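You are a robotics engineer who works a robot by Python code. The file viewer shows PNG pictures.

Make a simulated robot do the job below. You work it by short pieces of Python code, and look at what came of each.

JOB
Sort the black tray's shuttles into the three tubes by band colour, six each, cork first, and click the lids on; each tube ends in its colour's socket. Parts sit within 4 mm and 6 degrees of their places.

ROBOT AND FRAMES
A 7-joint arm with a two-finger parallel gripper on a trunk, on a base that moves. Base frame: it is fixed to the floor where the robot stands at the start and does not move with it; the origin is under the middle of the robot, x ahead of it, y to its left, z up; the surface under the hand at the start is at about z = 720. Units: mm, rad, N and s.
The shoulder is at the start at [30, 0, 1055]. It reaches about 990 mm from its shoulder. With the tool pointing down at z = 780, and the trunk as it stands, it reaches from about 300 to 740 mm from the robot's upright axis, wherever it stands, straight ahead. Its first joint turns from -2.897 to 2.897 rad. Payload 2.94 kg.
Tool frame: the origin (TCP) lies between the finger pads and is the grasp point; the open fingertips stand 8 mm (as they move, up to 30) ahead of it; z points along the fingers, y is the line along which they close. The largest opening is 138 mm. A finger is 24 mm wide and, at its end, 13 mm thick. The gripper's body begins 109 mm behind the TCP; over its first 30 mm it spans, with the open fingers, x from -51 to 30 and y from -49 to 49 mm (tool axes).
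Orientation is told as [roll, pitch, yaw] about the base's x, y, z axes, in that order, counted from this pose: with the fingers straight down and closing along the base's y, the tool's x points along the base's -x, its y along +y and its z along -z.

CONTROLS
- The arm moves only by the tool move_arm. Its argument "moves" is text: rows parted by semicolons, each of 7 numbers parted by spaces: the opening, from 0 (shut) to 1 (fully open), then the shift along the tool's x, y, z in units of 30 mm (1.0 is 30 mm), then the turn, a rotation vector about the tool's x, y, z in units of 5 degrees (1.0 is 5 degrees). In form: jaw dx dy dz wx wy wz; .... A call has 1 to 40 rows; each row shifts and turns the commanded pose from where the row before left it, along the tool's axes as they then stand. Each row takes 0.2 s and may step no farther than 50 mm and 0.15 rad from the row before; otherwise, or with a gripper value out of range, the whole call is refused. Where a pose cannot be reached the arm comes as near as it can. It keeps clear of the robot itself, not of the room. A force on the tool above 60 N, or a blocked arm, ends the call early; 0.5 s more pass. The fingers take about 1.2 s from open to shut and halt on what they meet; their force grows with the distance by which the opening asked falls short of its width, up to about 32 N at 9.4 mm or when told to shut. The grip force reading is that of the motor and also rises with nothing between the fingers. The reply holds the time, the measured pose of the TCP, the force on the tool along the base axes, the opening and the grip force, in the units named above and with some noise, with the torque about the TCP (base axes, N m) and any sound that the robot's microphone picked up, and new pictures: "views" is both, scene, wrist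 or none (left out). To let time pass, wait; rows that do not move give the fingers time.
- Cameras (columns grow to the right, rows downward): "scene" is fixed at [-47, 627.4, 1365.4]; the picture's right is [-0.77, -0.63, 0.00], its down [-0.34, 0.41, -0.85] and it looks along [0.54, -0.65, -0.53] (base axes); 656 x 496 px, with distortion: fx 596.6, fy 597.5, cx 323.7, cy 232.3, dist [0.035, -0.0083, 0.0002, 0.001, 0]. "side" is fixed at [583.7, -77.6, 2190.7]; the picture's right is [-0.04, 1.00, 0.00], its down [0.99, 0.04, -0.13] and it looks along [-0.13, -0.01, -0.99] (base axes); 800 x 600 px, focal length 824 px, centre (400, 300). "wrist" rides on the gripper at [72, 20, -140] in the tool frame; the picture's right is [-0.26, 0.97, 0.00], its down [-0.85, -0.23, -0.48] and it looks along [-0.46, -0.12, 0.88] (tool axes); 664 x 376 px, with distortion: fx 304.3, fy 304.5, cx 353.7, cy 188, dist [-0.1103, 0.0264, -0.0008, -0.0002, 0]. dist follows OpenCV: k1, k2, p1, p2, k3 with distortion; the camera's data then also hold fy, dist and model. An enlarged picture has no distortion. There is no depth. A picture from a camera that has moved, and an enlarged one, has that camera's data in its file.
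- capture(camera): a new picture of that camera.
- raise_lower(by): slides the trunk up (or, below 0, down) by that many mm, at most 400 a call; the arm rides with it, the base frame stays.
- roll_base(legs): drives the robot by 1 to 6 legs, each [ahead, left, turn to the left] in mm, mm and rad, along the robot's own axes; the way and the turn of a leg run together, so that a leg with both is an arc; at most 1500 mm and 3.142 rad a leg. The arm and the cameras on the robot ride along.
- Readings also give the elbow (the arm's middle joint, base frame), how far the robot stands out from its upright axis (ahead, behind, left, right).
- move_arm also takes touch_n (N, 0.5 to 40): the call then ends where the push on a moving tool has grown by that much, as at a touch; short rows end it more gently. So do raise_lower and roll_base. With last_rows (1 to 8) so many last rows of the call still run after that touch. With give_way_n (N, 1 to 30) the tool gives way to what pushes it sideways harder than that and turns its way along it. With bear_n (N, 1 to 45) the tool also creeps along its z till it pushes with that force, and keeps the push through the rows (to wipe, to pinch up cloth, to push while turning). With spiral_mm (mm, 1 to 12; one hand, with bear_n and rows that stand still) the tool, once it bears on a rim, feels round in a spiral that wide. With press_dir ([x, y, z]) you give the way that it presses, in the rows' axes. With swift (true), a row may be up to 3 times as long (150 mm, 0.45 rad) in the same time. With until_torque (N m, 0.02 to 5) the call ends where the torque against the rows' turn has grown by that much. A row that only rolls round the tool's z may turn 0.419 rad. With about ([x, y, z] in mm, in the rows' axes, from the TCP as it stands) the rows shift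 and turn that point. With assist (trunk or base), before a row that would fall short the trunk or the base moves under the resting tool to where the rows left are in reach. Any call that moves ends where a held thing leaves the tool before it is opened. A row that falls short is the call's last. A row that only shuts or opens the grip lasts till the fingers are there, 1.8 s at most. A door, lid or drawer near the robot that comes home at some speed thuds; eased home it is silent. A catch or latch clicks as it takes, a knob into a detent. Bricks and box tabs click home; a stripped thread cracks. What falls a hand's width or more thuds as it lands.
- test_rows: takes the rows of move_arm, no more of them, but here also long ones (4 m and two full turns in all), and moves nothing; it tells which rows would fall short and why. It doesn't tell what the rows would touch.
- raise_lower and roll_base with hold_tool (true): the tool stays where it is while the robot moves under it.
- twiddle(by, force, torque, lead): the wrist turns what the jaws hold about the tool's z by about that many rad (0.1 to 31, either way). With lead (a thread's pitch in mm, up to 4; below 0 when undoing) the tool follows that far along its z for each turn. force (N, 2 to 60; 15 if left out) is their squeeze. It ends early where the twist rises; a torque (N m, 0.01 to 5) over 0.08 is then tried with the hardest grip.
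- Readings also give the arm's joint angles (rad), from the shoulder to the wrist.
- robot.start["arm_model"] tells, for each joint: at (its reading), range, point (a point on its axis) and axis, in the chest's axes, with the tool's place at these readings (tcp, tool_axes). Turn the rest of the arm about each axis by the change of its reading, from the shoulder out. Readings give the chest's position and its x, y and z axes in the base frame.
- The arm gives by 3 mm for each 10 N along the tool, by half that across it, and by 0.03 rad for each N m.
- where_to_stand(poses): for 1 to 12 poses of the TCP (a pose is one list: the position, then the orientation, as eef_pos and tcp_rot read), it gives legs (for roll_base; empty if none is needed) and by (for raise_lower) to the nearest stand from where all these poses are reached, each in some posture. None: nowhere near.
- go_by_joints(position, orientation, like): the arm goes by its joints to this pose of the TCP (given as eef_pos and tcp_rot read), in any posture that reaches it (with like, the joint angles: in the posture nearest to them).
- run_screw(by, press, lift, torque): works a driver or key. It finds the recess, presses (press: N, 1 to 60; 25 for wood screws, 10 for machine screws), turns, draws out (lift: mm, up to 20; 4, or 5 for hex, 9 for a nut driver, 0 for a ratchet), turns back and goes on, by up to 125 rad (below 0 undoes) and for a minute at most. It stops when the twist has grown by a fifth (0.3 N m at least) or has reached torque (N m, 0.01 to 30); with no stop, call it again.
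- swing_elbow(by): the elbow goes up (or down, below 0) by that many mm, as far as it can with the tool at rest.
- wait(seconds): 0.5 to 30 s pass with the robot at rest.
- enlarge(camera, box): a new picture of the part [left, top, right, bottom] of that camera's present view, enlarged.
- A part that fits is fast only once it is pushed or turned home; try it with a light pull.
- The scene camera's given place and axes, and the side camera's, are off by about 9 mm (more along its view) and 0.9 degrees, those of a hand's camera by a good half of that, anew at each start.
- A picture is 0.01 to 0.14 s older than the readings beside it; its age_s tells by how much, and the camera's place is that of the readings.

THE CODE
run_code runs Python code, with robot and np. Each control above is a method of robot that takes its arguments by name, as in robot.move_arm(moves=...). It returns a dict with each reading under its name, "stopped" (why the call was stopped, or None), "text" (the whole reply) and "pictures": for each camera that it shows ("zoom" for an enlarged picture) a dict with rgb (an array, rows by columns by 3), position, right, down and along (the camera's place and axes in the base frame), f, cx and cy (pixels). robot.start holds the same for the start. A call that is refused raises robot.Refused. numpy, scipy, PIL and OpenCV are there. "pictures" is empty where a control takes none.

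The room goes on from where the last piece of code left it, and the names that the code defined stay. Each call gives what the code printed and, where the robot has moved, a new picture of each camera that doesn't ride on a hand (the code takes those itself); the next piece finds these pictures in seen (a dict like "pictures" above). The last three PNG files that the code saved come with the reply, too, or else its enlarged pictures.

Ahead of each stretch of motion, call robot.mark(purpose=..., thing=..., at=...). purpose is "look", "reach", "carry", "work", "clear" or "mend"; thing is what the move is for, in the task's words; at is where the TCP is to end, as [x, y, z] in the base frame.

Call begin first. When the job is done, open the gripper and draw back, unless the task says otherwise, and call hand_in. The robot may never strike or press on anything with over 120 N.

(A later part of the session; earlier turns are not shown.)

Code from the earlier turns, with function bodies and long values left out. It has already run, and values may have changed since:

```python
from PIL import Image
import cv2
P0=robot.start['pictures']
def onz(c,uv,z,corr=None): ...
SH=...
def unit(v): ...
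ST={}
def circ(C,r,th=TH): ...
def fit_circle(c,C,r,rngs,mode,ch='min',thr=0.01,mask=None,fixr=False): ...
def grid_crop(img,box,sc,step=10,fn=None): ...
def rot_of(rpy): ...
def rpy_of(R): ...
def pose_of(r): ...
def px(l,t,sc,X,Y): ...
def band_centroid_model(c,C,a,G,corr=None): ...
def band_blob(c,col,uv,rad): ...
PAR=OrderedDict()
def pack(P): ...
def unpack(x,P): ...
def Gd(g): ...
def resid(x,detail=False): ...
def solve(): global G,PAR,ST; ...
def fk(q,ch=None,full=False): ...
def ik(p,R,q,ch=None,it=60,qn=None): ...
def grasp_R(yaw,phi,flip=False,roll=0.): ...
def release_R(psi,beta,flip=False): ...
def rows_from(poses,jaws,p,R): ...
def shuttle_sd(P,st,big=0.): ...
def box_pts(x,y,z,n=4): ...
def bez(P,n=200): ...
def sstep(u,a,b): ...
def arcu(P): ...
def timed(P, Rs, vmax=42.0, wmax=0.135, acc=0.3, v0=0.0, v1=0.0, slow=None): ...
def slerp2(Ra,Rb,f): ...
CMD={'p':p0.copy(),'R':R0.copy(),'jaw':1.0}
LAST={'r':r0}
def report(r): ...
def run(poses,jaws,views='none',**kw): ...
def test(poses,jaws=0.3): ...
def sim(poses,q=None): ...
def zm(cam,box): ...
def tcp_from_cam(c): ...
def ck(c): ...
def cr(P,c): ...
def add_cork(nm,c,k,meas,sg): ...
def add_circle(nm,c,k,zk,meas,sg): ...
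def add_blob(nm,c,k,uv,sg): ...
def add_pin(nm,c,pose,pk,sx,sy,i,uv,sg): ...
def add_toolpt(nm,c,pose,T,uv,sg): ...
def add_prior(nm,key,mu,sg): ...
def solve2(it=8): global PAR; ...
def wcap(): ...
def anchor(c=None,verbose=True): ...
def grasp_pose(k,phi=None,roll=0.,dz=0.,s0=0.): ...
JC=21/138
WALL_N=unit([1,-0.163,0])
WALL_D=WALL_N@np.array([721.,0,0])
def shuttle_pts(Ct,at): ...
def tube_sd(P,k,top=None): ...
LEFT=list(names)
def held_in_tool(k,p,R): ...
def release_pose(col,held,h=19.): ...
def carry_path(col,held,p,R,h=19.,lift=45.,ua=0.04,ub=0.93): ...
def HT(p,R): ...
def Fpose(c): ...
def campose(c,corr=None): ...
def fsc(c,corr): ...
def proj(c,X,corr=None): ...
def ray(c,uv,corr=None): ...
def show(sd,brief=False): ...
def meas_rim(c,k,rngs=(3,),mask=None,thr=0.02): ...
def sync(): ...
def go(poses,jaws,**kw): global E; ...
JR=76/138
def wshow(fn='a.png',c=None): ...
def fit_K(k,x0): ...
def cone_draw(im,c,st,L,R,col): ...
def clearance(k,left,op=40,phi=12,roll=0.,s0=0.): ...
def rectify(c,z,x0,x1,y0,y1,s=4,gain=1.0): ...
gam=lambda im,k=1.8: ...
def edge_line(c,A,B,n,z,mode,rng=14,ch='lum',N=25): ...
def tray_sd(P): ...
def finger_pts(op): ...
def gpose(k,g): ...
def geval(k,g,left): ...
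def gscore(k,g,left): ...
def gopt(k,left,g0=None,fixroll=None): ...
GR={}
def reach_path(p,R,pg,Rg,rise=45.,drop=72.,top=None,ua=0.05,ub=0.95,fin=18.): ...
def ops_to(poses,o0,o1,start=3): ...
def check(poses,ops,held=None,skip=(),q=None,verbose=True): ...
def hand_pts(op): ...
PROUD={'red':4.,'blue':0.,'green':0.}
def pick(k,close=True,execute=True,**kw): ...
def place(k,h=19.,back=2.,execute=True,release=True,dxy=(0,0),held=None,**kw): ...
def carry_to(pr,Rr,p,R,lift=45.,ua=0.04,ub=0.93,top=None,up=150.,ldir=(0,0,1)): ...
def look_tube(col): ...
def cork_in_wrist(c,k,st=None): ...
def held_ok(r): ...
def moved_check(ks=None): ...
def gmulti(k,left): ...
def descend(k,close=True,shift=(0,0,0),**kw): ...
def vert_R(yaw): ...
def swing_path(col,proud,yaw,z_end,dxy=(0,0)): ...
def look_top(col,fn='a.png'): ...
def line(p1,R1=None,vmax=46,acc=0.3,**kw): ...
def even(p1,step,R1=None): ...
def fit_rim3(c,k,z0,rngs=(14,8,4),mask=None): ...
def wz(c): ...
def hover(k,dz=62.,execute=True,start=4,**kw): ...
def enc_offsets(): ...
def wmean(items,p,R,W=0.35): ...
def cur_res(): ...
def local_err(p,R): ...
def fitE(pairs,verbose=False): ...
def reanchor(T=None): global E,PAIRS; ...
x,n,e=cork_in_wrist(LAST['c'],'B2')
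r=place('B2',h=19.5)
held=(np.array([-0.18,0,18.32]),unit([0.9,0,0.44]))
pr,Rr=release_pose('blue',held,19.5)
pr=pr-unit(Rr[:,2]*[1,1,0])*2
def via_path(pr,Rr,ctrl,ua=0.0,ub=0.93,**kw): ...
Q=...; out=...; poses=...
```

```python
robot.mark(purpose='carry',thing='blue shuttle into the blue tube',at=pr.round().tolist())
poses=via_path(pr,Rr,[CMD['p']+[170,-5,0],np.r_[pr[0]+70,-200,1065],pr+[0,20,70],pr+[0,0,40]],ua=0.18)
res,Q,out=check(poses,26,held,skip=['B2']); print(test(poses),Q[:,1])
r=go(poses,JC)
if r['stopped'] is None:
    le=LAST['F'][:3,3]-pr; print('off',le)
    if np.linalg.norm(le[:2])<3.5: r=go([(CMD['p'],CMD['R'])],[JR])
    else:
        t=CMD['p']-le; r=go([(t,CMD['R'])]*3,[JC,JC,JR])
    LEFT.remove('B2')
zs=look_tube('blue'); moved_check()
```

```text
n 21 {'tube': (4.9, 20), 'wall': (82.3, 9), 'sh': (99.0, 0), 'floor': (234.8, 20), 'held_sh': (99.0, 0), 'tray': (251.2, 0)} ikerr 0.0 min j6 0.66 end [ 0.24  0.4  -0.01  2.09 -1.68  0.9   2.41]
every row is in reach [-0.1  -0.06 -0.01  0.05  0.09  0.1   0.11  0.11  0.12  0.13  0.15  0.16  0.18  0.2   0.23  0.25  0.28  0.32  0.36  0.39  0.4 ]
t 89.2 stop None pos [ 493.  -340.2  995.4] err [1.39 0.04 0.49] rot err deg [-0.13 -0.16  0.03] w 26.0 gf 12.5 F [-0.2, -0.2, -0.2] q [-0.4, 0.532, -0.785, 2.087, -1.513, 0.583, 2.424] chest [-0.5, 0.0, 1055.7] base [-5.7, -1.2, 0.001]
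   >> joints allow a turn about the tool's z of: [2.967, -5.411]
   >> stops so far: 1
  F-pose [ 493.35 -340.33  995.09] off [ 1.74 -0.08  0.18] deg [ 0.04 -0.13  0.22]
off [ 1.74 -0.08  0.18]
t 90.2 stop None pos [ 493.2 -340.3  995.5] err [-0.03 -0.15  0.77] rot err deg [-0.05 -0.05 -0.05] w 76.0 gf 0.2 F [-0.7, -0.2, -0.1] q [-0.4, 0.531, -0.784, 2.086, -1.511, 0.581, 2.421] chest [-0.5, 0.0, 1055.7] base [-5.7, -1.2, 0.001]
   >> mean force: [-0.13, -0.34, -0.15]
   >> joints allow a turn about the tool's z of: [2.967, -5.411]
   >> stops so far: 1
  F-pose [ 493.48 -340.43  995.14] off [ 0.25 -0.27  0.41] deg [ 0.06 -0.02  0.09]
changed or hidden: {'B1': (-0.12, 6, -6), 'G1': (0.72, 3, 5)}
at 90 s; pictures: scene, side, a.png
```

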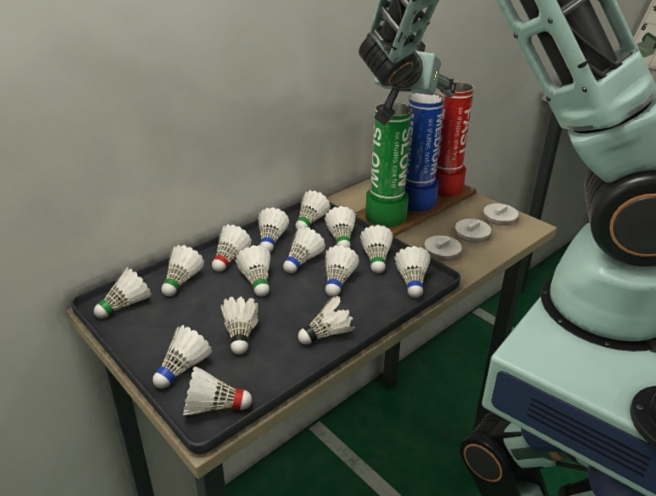

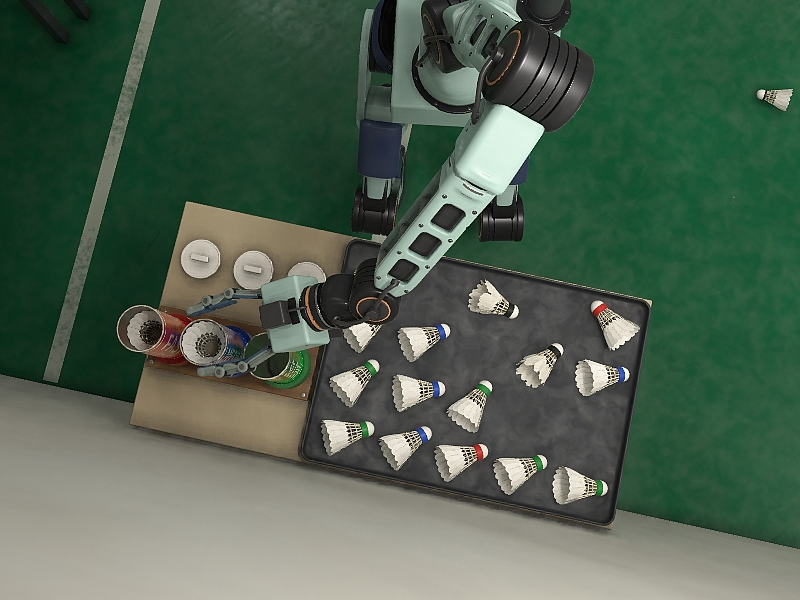

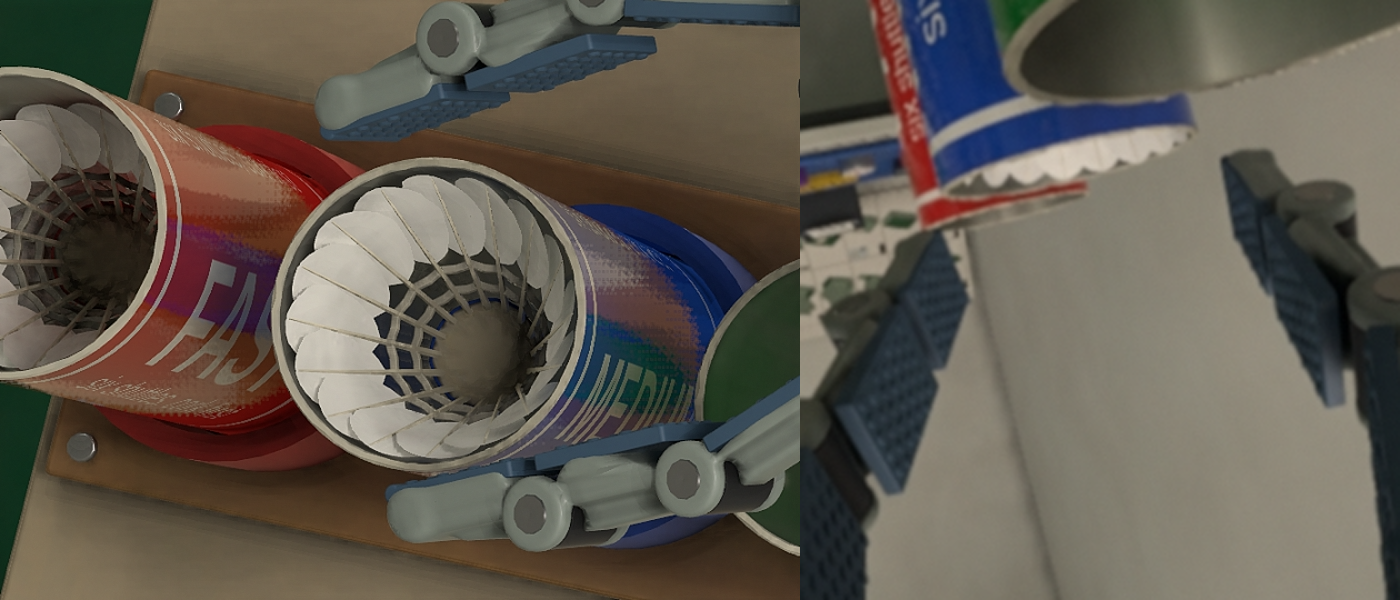

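```python
def bowed(P,bow):
    u=arcu(P); return P+np.outer(np.sin(np.pi*u)**2*bow,[1,0,0])
def reach_path(p,R,pg,Rg,rise=45.,drop=72.,top=None,ua=0.05,ub=0.95,fin=18.,bow=0.):
    hd=unit(np.r_[(pg-p)[:2],0]); D=np.linalg.norm((pg-p)[:2]); a=pg+[0,0,drop]
    top=p[2]+rise+12 if top is None else top
    Pb=bowed(bez([p,p+[0,0,rise],np.r_[(p+hd*min(60,D*0.2))[:2],top],np.r_[(pg+(p-pg)*0.25)[:2],top-35],a+[0,0,110],a]),bow)
    u=arcu(Pb); P=np.vstack([Pb,np.linspace(a,pg,25)[1:]]); f=np.r_[sstep(u,ua,ub)*0.6+0.4*np.clip((u-ua)/(ub-ua),0,1),np.ones(24)]
    s=arcu(P)*np.linalg.norm(np.diff(P,axis=0),axis=1).sum(); rem=s[-1]-s
    slow=np.sqrt((fin/46)**2+2*0.22*np.maximum(rem-drop*0.7,0)/46)
    return timed(P,slerp2(R,Rg,f),vmax=46,wmax=0.14,acc=0.25,slow=slow)
def carry_to(pr,Rr,p,R,lift=45.,ua=0.04,ub=0.93,top=None,up=150.,ldir=(0,0,1),bow=0.):
    hd=unit(np.r_[(p-pr)[:2],0]); D=np.linalg.norm((p-pr)[:2]); ld=unit(ldir); a=p+ld*lift
    top=pr[2]+62 if top is None else top
    Pb=bowed(bez([a,a+ld*up,np.r_[(p+(pr-p)*0.25)[:2],top-15],np.r_[(pr+hd*min(60,D*0.2))[:2],top+10],pr+[0,0,45],pr]),bow)
    u=arcu(Pb); P=np.vstack([np.linspace(p,a,15)[:-1],Pb]); f=np.r_[np.zeros(14),sstep(u,ua,ub)*0.6+0.4*np.clip((u-ua)/(ub-ua),0,1)]
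    return timed(P,slerp2(R,Rr,f),vmax=46,wmax=0.14,acc=0.25)
def good(res,Q,out,head=0,tail=0,tube=18,wall=12):
    n=len(Q); t=np.array(out['tube'])[head:n-tail]
    return dict(j2=round(float(Q[:,1].min()),2),tube=round(float(t.min()),1),wall=res['wall'][0],j6=round(float(Q[:,5].min()),2),ik=round(float(Q[:,7].max()),1),sh=res['sh'][0],hs=res['held_sh'][0])
def okay(g): return g['j2']>=0.17 and g['tube']>=18 and g['wall']>=10 and g['ik']<1 and g['sh']>2.5 and g['hs']>3
def auto(maker,opsf,held,skip,head,tail,kw):
    for extra in ([{}] if 'bow' in kw else [{'bow':b} for b in (0,30,60,90,120,150,-30,-60)]):
        poses=maker(**kw,**extra); ops=opsf(poses); res,Q,out=check(poses,ops,held,skip,verbose=False); g=good(res,Q,out,head,tail)
        if okay(g): break
    print('  plan',extra,'n',len(poses),g); return poses,ops,g
def pick(k,hov=False,execute=True,start=4,**kw):
    g=GR[k]; pg,Rg=gpose(k,g); le=local_err(pg,Rg); print(k,'target',pg,'local err',le)
    if hov: kw=dict(drop=14.,fin=46,**kw)
    t=pg-le+[0,0,62 if hov else 0]
    poses,ops,gd=auto(lambda **a:reach_path(CMD['p'],CMD['R'],t,Rg,**a),lambda ps:ops_to(ps,CMD['jaw']*138,g[5],start=start),None,(),3,0,kw)
    tt=test(poses); print(' ',tt)
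    if not execute: return poses
    assert tt=='every row is in reach' and okay(gd)
    robot.mark(purpose='reach',thing=SH[k][0]+' shuttle',at=pg.round().tolist())
    jaws=[o/138 for o in ops]
    if not hov: poses=poses+[poses[-1]]*2; jaws=jaws+[jaws[-1],JC]
    r=go(poses,jaws)
    if hov:
        x,n,e=cork_in_wrist(LAST['c'],k); print('  cork seen',x[:2]-ST[k][:2],np.degrees(x[2]-ST[k][2]).round(1),n,round(e,2),'hand off',LAST['F'][:3,3]-pg-[0,0,62])
    else: print('  to target',LAST['F'][:3,3]-pg)
    return r
def place(k,h=19.5,back=2.,execute=True,dxy=(0,0),held=None,**kw):
    col=SH[k][0]; F=LAST['F']
    if held is None: held=held_in_tool(k,F[:3,3],F[:3,:3])
    pr,Rr=release_pose(col,held,h); pr=pr-unit(Rr[:,2]*[1,1,0])*back+np.r_[dxy,0]; le=local_err(pr,Rr); print(k,'held',held,'target',pr)
    poses,ops,gd=auto(lambda **a:carry_to(pr-le,Rr,CMD['p'],CMD['R'],**a),lambda ps:26,held,[k],0,4,kw)
    t=test(poses); print(' ',t)
    if not execute: return poses
    assert t=='every row is in reach' and okay(gd)
    robot.mark(purpose='carry',thing='%s shuttle into the %s tube'%(col,col),at=pr.round().tolist())
    r=go(poses+[poses[-1]]*2,[JC]*(len(poses)+1)+[JR]); print('  to target',LAST['F'][:3,3]-pr)
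    if r['stopped'] is None: LEFT.remove(k)
    return r
def report(r):
    print('t',r['time'],'stop',r['stopped'],'w',r['gripper_width'],'gf',r['finger_force'],'F',r.get('mean force',r['wrist_force']),'q',r['joint angles'],[ln for ln in r['text'].split('\n') if ln.startswith('heard')])
PROUD['blue']=1.
r=pick('G3'); wshow('b.png')
if held_ok(r):
    r=place('G3'); zs=look_tube('green'); moved_check()
```

```text
G3 target [537.37  80.84 758.58] local err [0.27 0.26 0.03]
  plan {'bow': 0} n 20 {'j2': 0.22, 'tube': 32.1, 'wall': 87.8, 'j6': 0.89, 'ik': 0.0, 'sh': 6.6, 'hs': 99.0}
  every row is in reach
t 95.3 stop None w 26.1 gf 12.2 F [0.02, -0.09, -0.08] q [-0.115, 0.867, -0.037, 1.539, 0.197, 0.913, 0.534] []
  F-pose [536.97  80.47 758.94] off [-0.13 -0.11  0.39] deg [0.03 0.03 0.04]
  to target [-0.4  -0.37  0.36]
G3 held (array([-0.22,  0.  , 19.04]), array([0.9 , 0.  , 0.43])) target [ 507.54 -244.69  995.11]
  plan {'bow': 0} n 18 {'j2': 0.28, 'tube': 56.5, 'wall': 87.9, 'j6': 0.92, 'ik': 0.0, 'sh': 36.8, 'hs': 21.3}
  every row is in reach
t 99.8 stop None w 75.7 gf 0.0 F [0.41, -0.22, -0.15] q [-0.613, 0.555, -0.757, 2.04, -1.194, 0.778, 2.295] []
  F-pose [ 507.94 -244.99  996.32] off [ 0.34 -0.39  1.54] deg [ 0.02 -0.04  0.24]
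  to target [ 0.4  -0.29  1.21]
changed or hidden: {'K1': (0.7, 0, 0), 'G1': (-0.49, -6, -6), 'B3': (-0.0, 1, 6), 'G2': (0.79, 0, 0)}
at 100 s; pictures: scene, side, b.png, a.png
```

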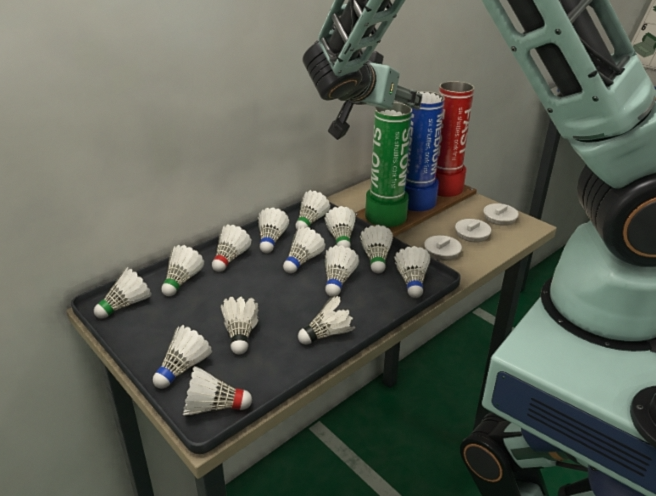

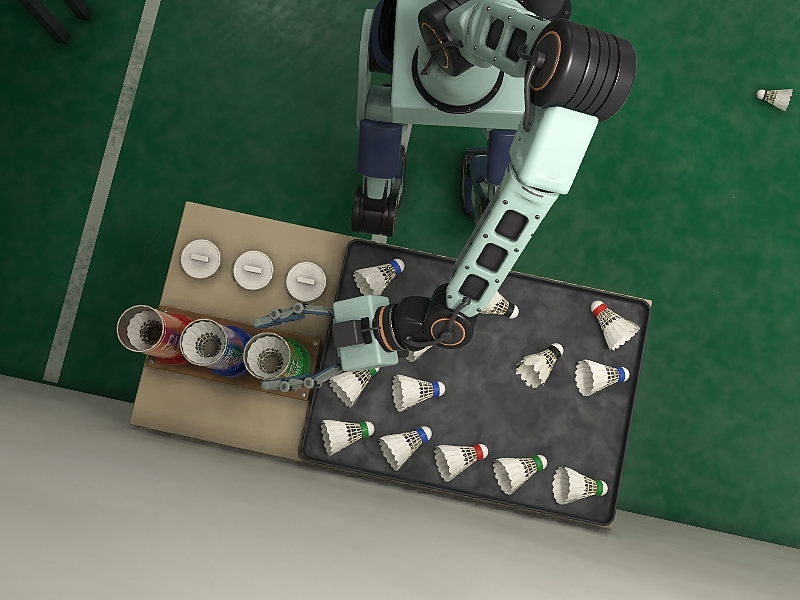

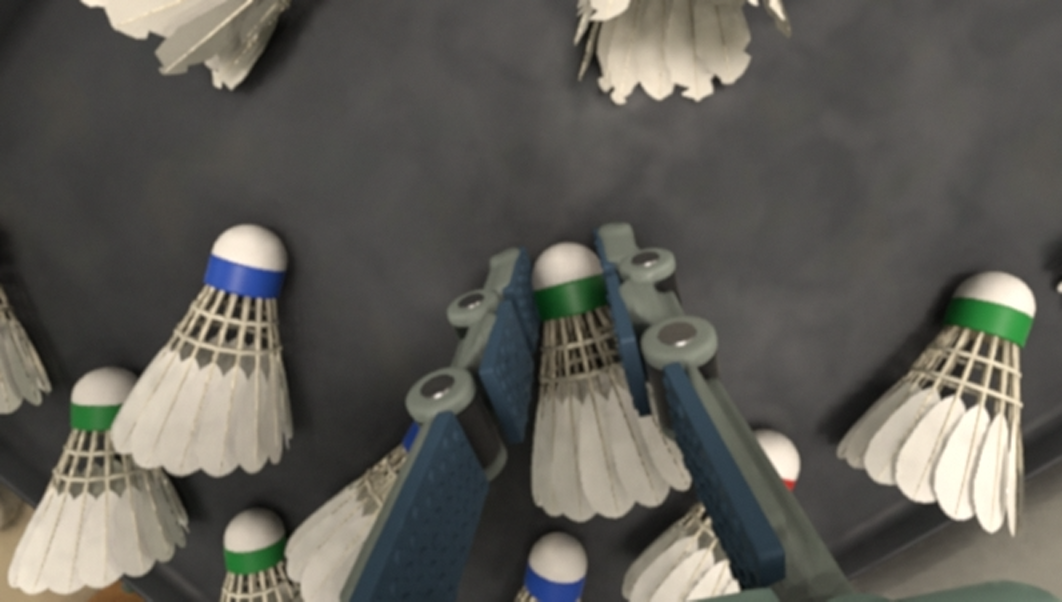

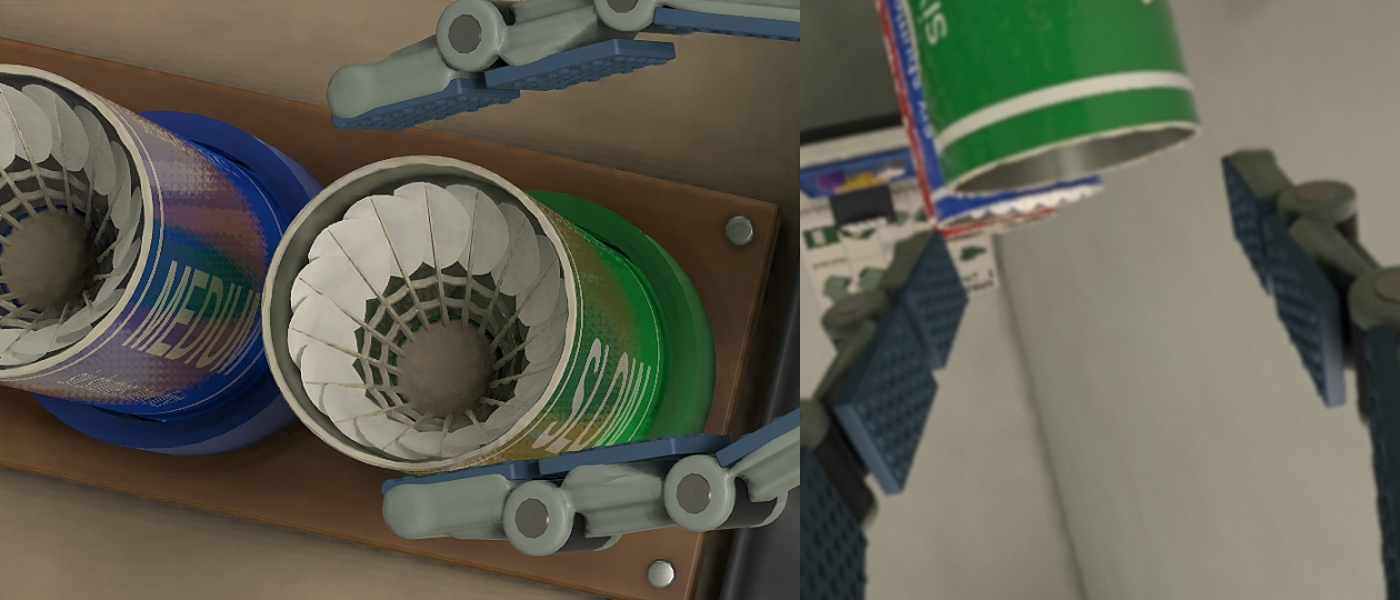

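```python
for rl in (-4,-6,-8):
    g,s,d=gopt('G6',LEFT,fixroll=rl); print(g,round(s,1),{j:round(float(v),1) for j,v in d.items() if v<9}); GR['G6']=g
    poses=pick('G6',hov=True,execute=False); pg,Rg=gpose('G6',g); print(test(poses+[(pg,Rg)]), sim(poses+[(pg,Rg)])[-2:])
```

```text
[10.  -4.   6.6  0.   0.  39. ] 1.2 {'floor': 2.1, 'gap': 6.5, 'own': 6.5}
G6 target [692.98 283.44 760.04] local err [-0.2  -0.11 -0.32]
  plan {'bow': 0} n 19 {'j2': 0.39, 'tube': 38.2, 'wall': 23.8, 'j6': 1.08, 'ik': 0.0, 'sh': 34.9, 'hs': 99.0}
  every row is in reach
every row is in reach [[-0.35  1.15  0.01  0.74  0.14  1.12  1.89  0.02]
 [-0.35  1.24  0.01  0.75  0.15  1.03  1.87  0.  ]]
[10.   -6.    6.25  1.    0.9  38.  ] 2.8 {'floor': 1.8, 'gap': 5.1, 'own': 5.1}
G6 target [693.16 282.41 760.66] local err [-0.2  -0.11 -0.32]
  plan {'bow': 0} n 19 {'j2': 0.39, 'tube': 38.1, 'wall': 26.7, 'j6': 1.05, 'ik': 0.0, 'sh': 33.8, 'hs': 99.0}
  every row is in reach
every row is in reach [[-0.35  1.11  0.01  0.82  0.13  1.05  1.88  0.02]
 [-0.35  1.2   0.01  0.83  0.14  0.96  1.86  0.  ]]
[10.  -8.   5.2  1.   0.6 37. ] 5.2 {'floor': 1.8, 'gap': 4.9, 'own': 4.9}
G6 target [692.07 282.24 761.59] local err [-0.2  -0.11 -0.32]
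  plan {'bow': 0} n 19 {'j2': 0.39, 'tube': 38.0, 'wall': 31.0, 'j6': 0.98, 'ik': 0.0, 'sh': 33.9, 'hs': 99.0}
  every row is in reach
every row is in reach [[-0.36  1.07  0.01  0.9   0.12  0.98  1.87  0.02]
 [-0.36  1.17  0.01  0.91  0.13  0.89  1.85  0.  ]]
at 100 s; pictures: scene, side
```

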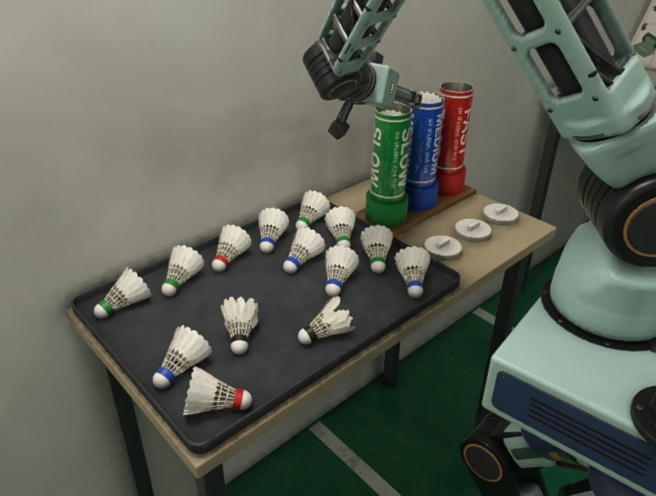

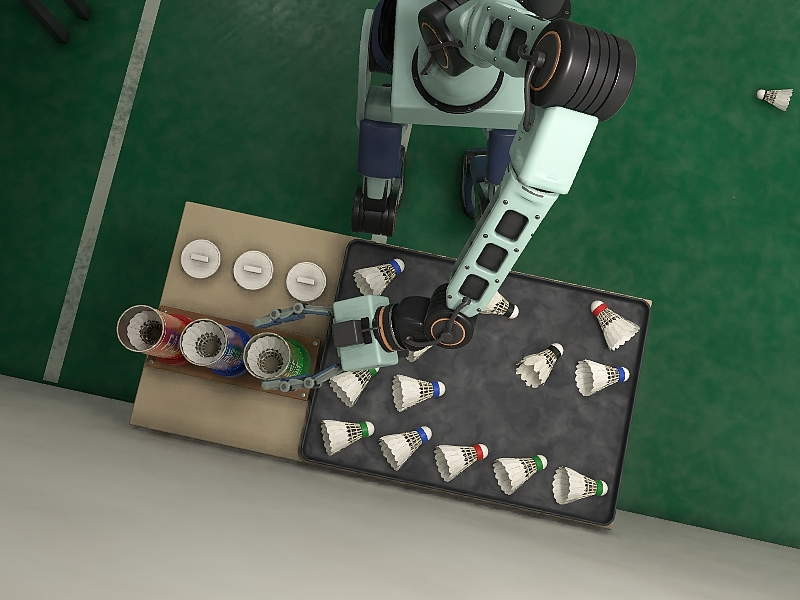

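```python
c=dict(P0['side'],cam='side'); print([ (onz(c,np.array(uv,float),3.)@WALL_N-WALL_D).round(1) for uv in [(0,375),(130,402),(620,511),(800,548)]])
GR['G6']=np.array([10,-4,6.6,0,0,39.])
r=pick('G6'); wshow('b.png')
if held_ok(r):
    r=place('G6'); zs=look_tube('green'); moved_check()
```

```text
[np.float64(5.9), np.float64(1.4), np.float64(2.5), np.float64(-4.6)]
G6 target [692.98 283.44 760.04] local err [-0.2  -0.11 -0.32]
  plan {'bow': 0} n 22 {'j2': 0.39, 'tube': 37.6, 'wall': 23.8, 'j6': 1.03, 'ik': 0.0, 'sh': 5.8, 'hs': 99.0}
  every row is in reach
t 105.3 stop None w 26.3 gf 12.3 F [-0.21, 0.03, -0.05] q [-0.375, 1.251, -0.065, 0.726, 0.227, 1.049, 1.847] []
  F-pose [693.06 281.29 760.29] off [-0.12 -2.27 -0.07] deg [-0.08 -0.02  0.06]
  to target [ 0.08 -2.15  0.25]
G6 held (array([ 2.1 , -0.  , 20.72]), array([0.92, 0.  , 0.4 ])) target [ 507.36 -243.82  997.26]
  plan {'bow': 0} n 20 {'j2': 0.4, 'tube': 56.1, 'wall': 23.7, 'j6': 1.04, 'ik': 0.0, 'sh': 78.0, 'hs': 19.0}
  every row is in reach
t 110.4 stop None w 75.6 gf 0.1 F [0.1, -0.22, 0.03] q [-0.665, 0.593, -0.812, 2.046, -1.189, 0.771, 2.316] ['heard: thud']
  F-pose [ 506.48 -243.76  997.05] off [-0.92  0.15  0.18] deg [0.07 0.12 0.08]
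  to target [-0.88  0.06 -0.22]
changed or hidden: {'K1': (0.35, 6, 5), 'G1': (-0.49, -6, -6), 'B3': (-0.04, -6, 6), 'G2': (0.8, 0, 0)}
at 110 s; pictures: scene, side, b.png, a.png
```

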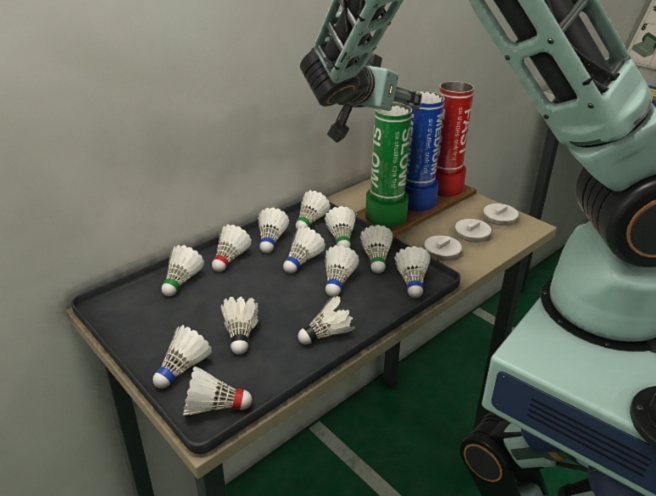

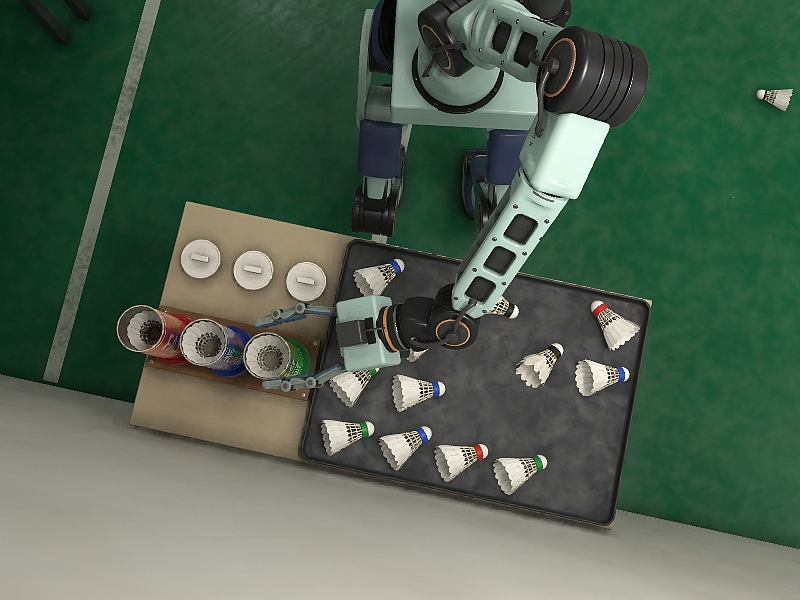

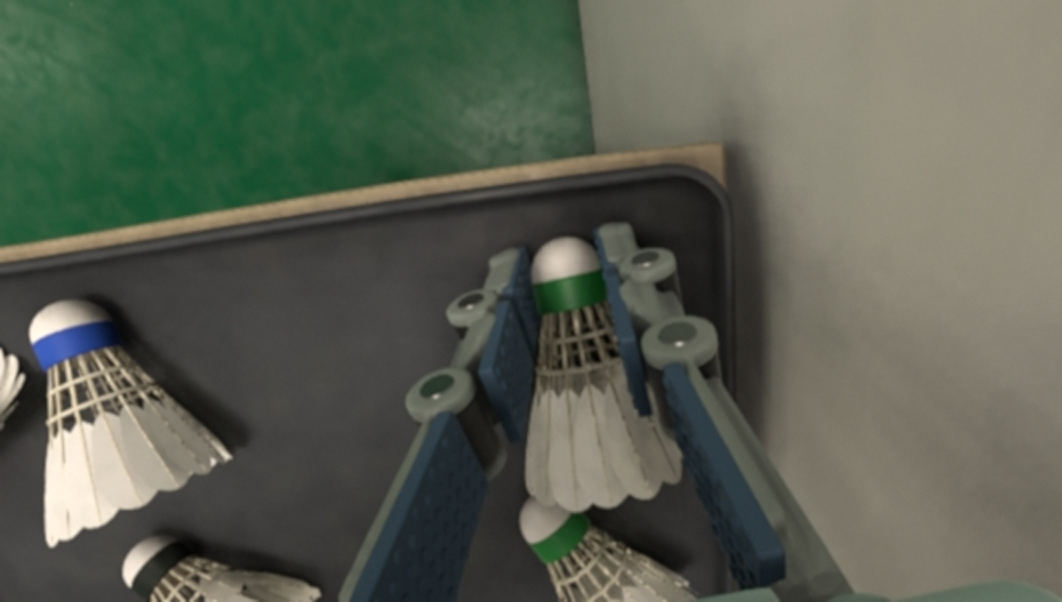

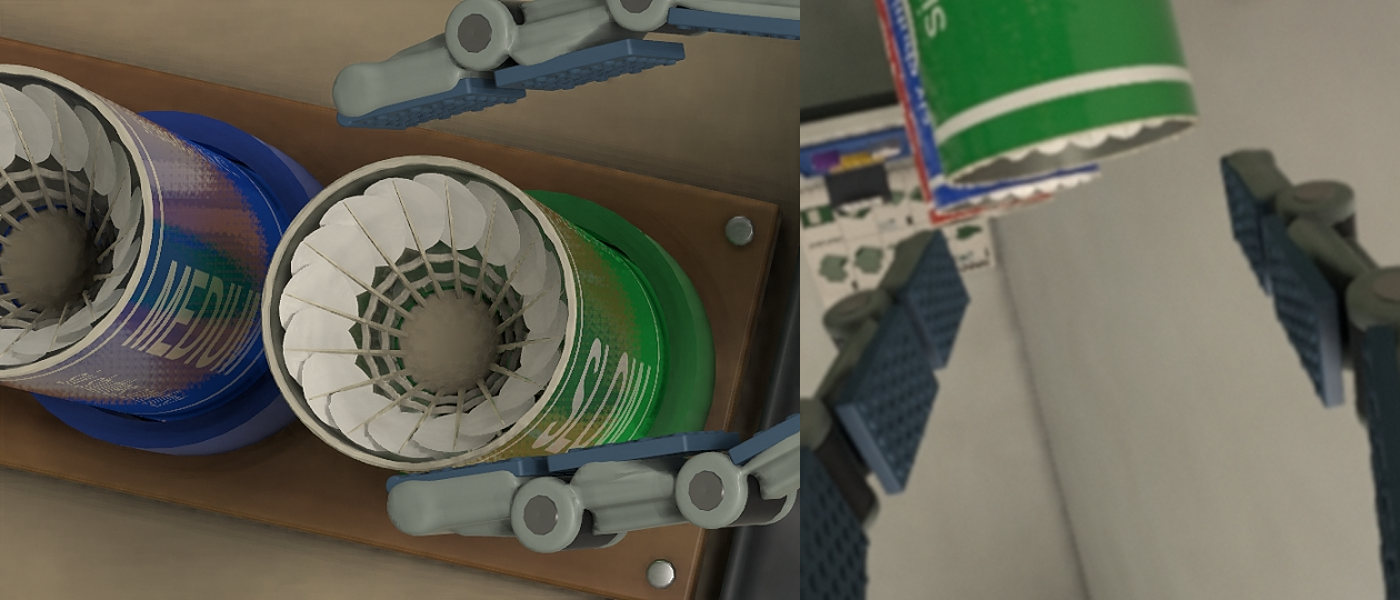

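```python
def tube_zoom(col,half=42):
    uv=proj(dict(P0['side'],cam='side'),np.r_[PAR[col],955]); return zm('side',[uv[0]-half*4/3,uv[1]-half,uv[0]+half*4/3,uv[1]+half])
def depth_overlay(z,col,depths=(0,20,40,60),g=1.5):
    im=gam(z['rgb'],g).copy()
    for d,cl in zip(depths,[(255,255,0),(0,255,255),(255,0,255),(0,255,0)]):
        for q in proj(z,circ(np.r_[PAR[col],PAR['tz'][0]-d],31,np.radians(np.arange(180,360,10.)))): cv2.circle(im,tuple(q.round().astype(int)),1,cl,-1)
    return im
zr=tube_zoom('red',34); zg=tube_zoom('green',34)
Image.fromarray(np.hstack([depth_overlay(zr,'red'),depth_overlay(zg,'green')])).save('a.png')
```

```text
at 110 s; pictures: a.png
```

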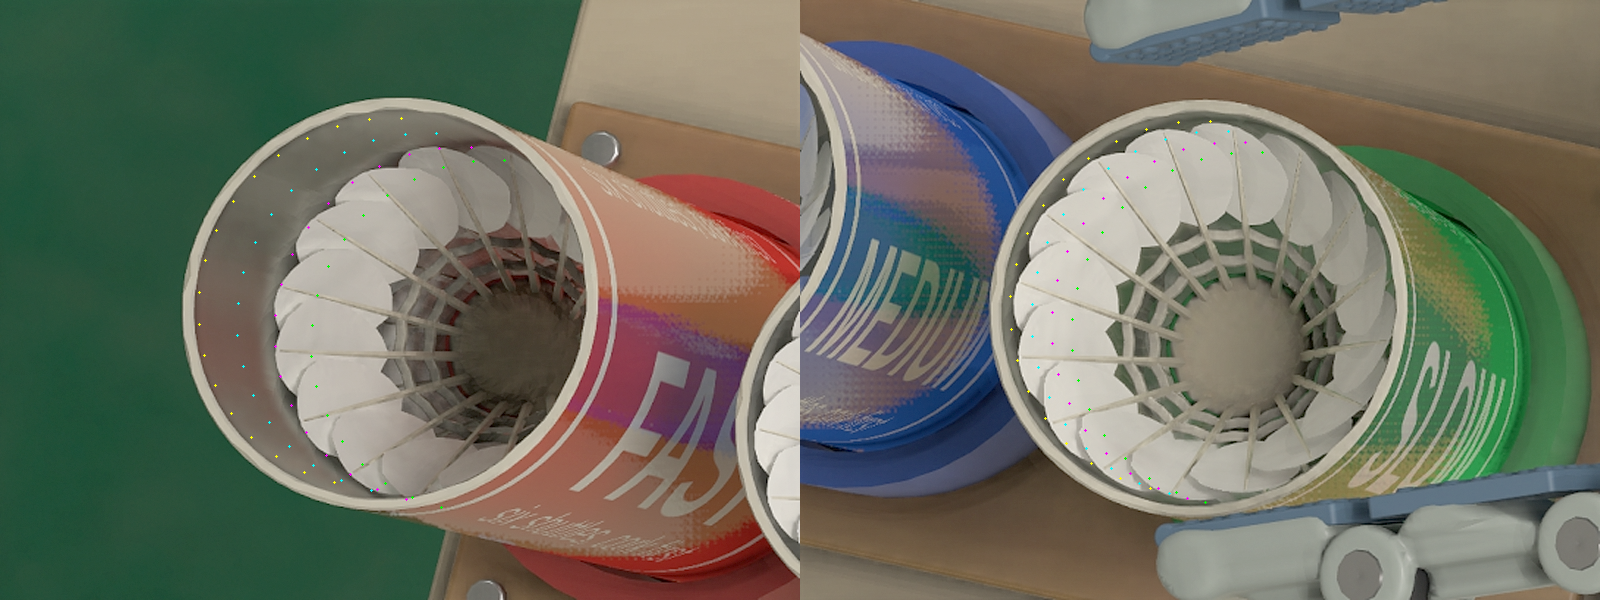

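```python
def cycle(k,h=19.5,opt=True,**kw):
    if opt:
        g,s,d=gopt(k,LEFT); GR[k]=g; print(k,g,{j:round(float(v),1) for j,v in d.items() if v<9})
    r=pick(k,**kw); wshow('b.png')
    if not held_ok(r): print('NOT HELD'); return r
    r=place(k,h=h); look_tube(SH[k][0]); moved_check(); return r
r=cycle('G5')
```

```text
G5 [12.  0.  8.  0.  0. 40.] {'floor': 2.6, 'gap': 7.0, 'own': 7.0}
G5 target [658.02 178.54 758.58] local err [ 0.08 -0.14 -0.08]
  plan {'bow': -60} n 20 {'j2': 0.34, 'tube': 43.9, 'wall': 6.5, 'j6': 1.09, 'ik': 0.0, 'sh': 7.0, 'hs': 99.0}
  every row is in reach
Traceback (most recent call last):
  File "code56", line 8, in <module>
    r=cycle('G5')
  File "code56", line 5, in cycle
    r=pick(k,**kw); wshow('b.png')
  File "code52", line 34, in pick
    assert tt=='every row is in reach' and okay(gd)
           ^^^^^^^^^^^^^^^^^^^^^^^^^^^^^^^^^^^^^^^^
AssertionError
at 110 s; pictures: scene, side
```

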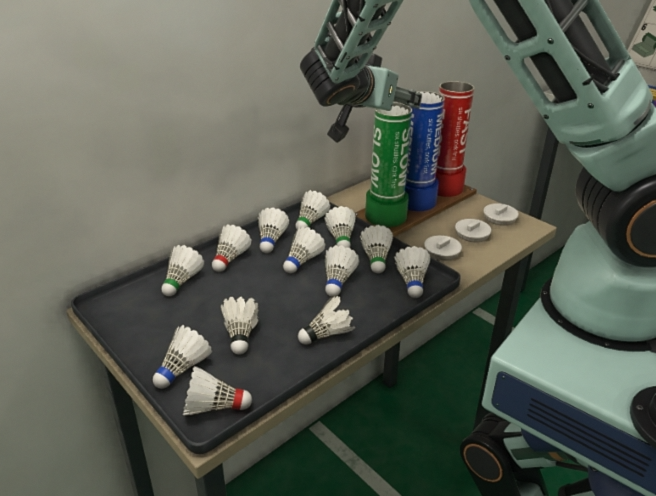

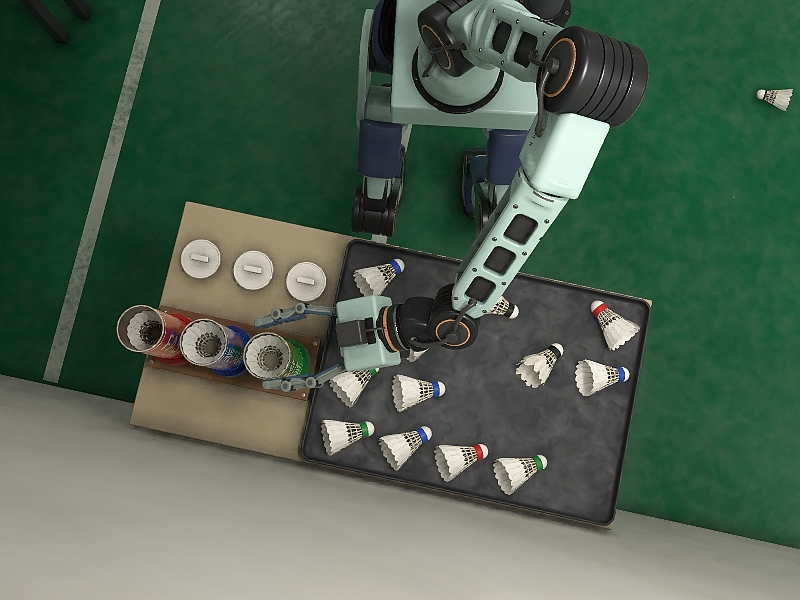

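```python
def wall_clear(k,g):
    p,R=gpose(k,g); q,e,_=ik(p,R,[0,0.8,0,1.5,0.2,0.8,1.],qn=1); res,_,_=check([(p,R)],g[5],q=q,verbose=False); return res['wall'][0]
def choose(k):
    g,s,d=gopt(k,LEFT)
    for rl in (-3,-4,-5,-6,-7,-8):
        if wall_clear(k,g)>=24: break
        g,s,d=gopt(k,LEFT,fixroll=rl)
    GR[k]=g; print(k,g,'wall',wall_clear(k,g),{j:round(float(v),1) for j,v in d.items() if v<9})
def cycle(k,h=19.5,opt=True,**kw):
    if opt: choose(k)
    r=pick(k,**kw); wshow('b.png')
    if not held_ok(r): print('NOT HELD'); return r
    r=place(k,h=h); look_tube(SH[k][0]); moved_check(); return r
r=cycle('G5')
```

```text
G5 [10.  -4.   6.6  0.   0.  39. ] wall 27.3 {'floor': 2.1, 'gap': 6.5, 'own': 6.5}
G5 target [656.68 178.41 760.04] local err [ 0.08 -0.14 -0.09]
  plan {'bow': 0} n 20 {'j2': 0.39, 'tube': 40.9, 'wall': 27.4, 'j6': 0.95, 'ik': 0.0, 'sh': 6.1, 'hs': 99.0}
  every row is in reach
t 115.2 stop None w 26.0 gf 13.1 F [0.08, 0.05, -0.2] q [-0.216, 1.073, -0.028, 1.093, 0.251, 0.958, 1.22] []
  F-pose [657.98 177.42 759.67] off [ 1.37 -1.13 -0.46] deg [-0.13 -0.18  0.02]
  to target [ 1.29 -0.99 -0.37]
G5 held (array([ 1.54, -0.  , 19.94]), array([0.92, 0.  , 0.4 ])) target [ 507.46 -244.28  996.39]
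  plan {'bow': 0} n 19 {'j2': 0.39, 'tube': 51.6, 'wall': 27.2, 'j6': 0.96, 'ik': 0.0, 'sh': 63.6, 'hs': 14.9}
  every row is in reach
t 120.1 stop None w 76.3 gf 0.1 F [0.03, 0.01, -0.02] q [-0.686, 0.613, -0.843, 2.047, -1.178, 0.747, 2.32] []
  F-pose [ 507.04 -244.22  996.47] off [-0.59  0.21  0.45] deg [ 0.06 -0.18  0.13]
  to target [-0.41  0.06  0.08]
changed or hidden: {'K1': (0.32, 6, 5), 'G1': (-0.49, -6, -6), 'B3': (-0.03, -3, 6), 'G2': (0.8, 0, 0)}
at 120 s; pictures: scene, side, b.png, a.png
```

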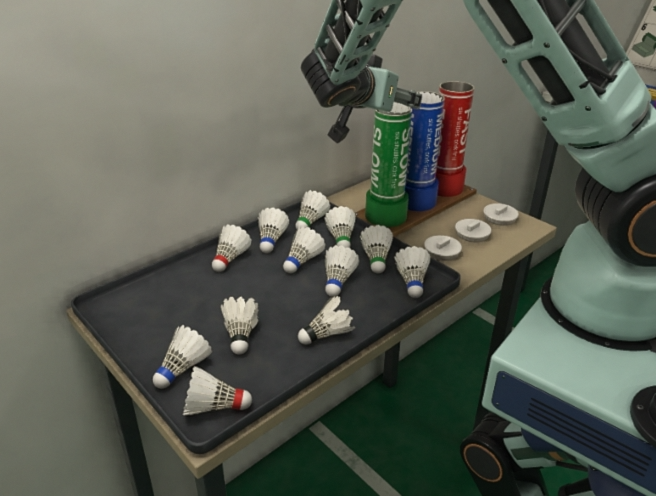

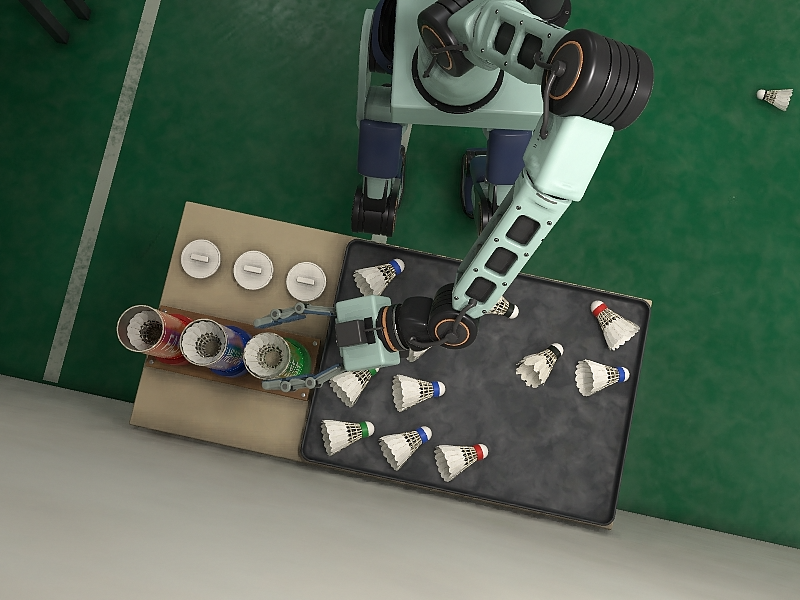

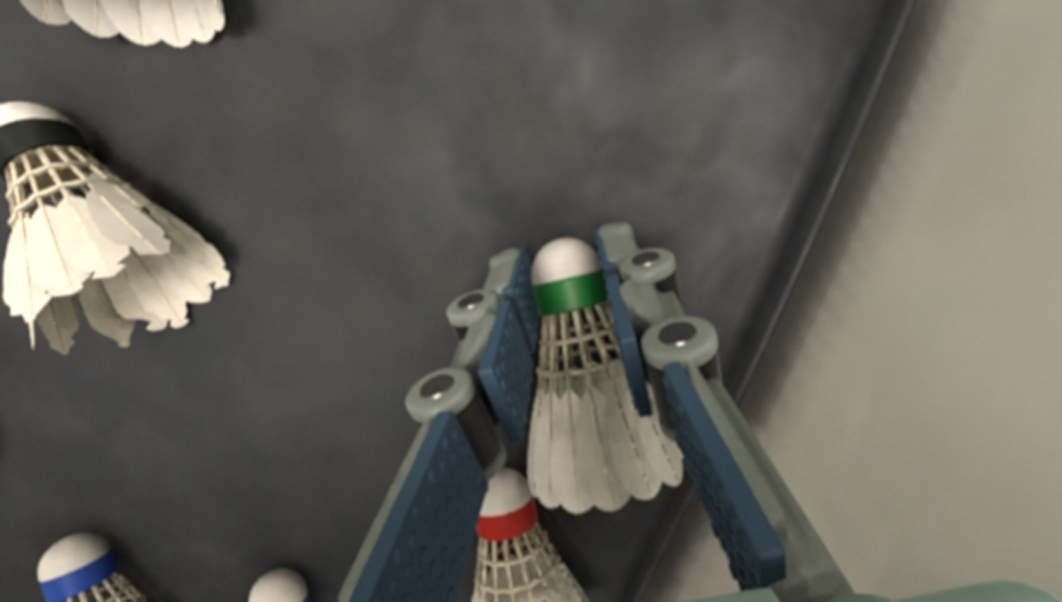

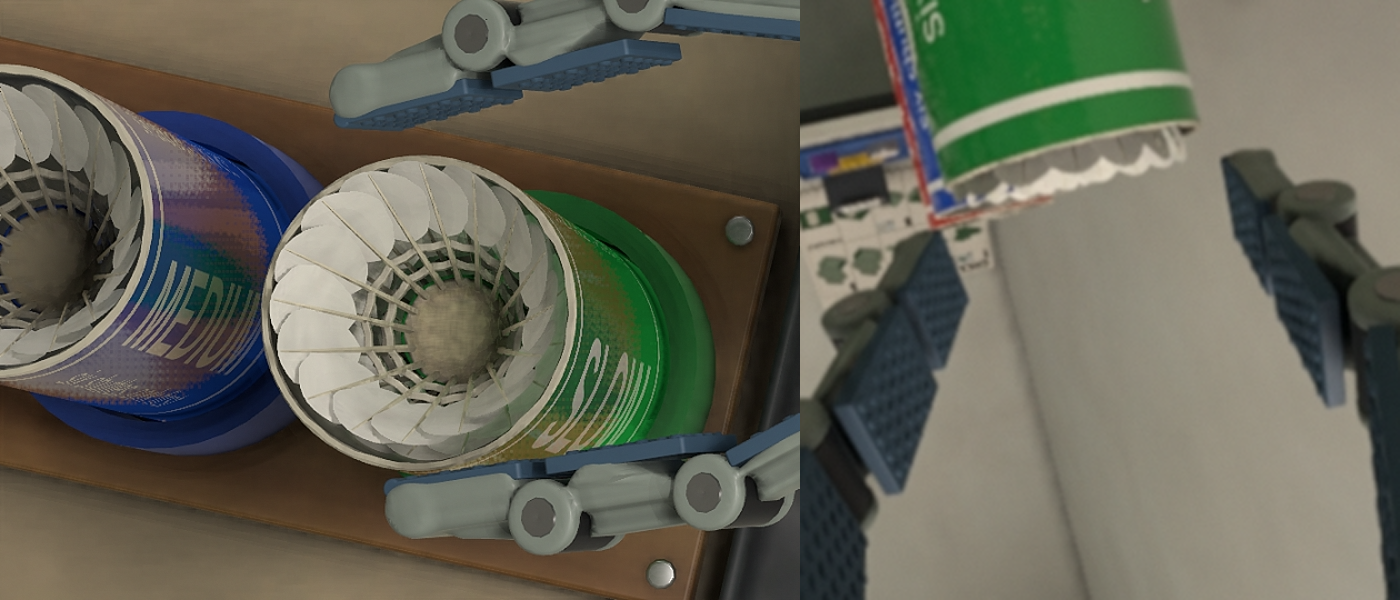

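```python
PROUD['green']=8.
r=cycle('R6')
```

```text
R6 [10.  -4.   6.6  0.   0.  39. ] wall 25.9 {'floor': 2.1, 'gap': 6.5, 'own': 6.5}
R6 target [643.4   76.43 760.04] local err [ 0.39 -0.16 -0.11]
  plan {'bow': 0} n 19 {'j2': 0.39, 'tube': 31.6, 'wall': 26.3, 'j6': 0.89, 'ik': 0.0, 'sh': 6.2, 'hs': 99.0}
  every row is in reach
t 125.1 stop None w 26.0 gf 11.7 F [0.07, -0.09, -0.16] q [-0.07, 0.993, -0.045, 1.264, 0.295, 0.894, 1.07] []
  F-pose [643.36  78.97 759.22] off [ 0.35  2.37 -0.93] deg [ 0.41 -0.21  0.1 ]
  to target [-0.04  2.54 -0.82]
R6 held (array([-2.31, -0.  , 18.83]), array([ 0.91, -0.  ,  0.41])) target [ 474.94 -433.99  992.58]
  plan {'bow': 0} n 20 {'j2': 0.29, 'tube': 24.5, 'wall': 25.6, 'j6': 0.76, 'ik': 0.0, 'sh': 61.0, 'hs': 16.8}
  every row is in reach
t 130.2 stop None w 75.7 gf 0.0 F [0.1, 0.14, -0.37] q [-0.209, 0.602, -0.852, 2.073, -2.028, 0.424, 2.81] []
  F-pose [ 474.11 -434.41  992.79] off [-1.   -0.48  0.61] deg [-0.11  0.   -0.07]
  to target [-0.83 -0.41  0.2 ]
changed or hidden: {}
at 130 s; pictures: scene, side, b.png, a.png
```

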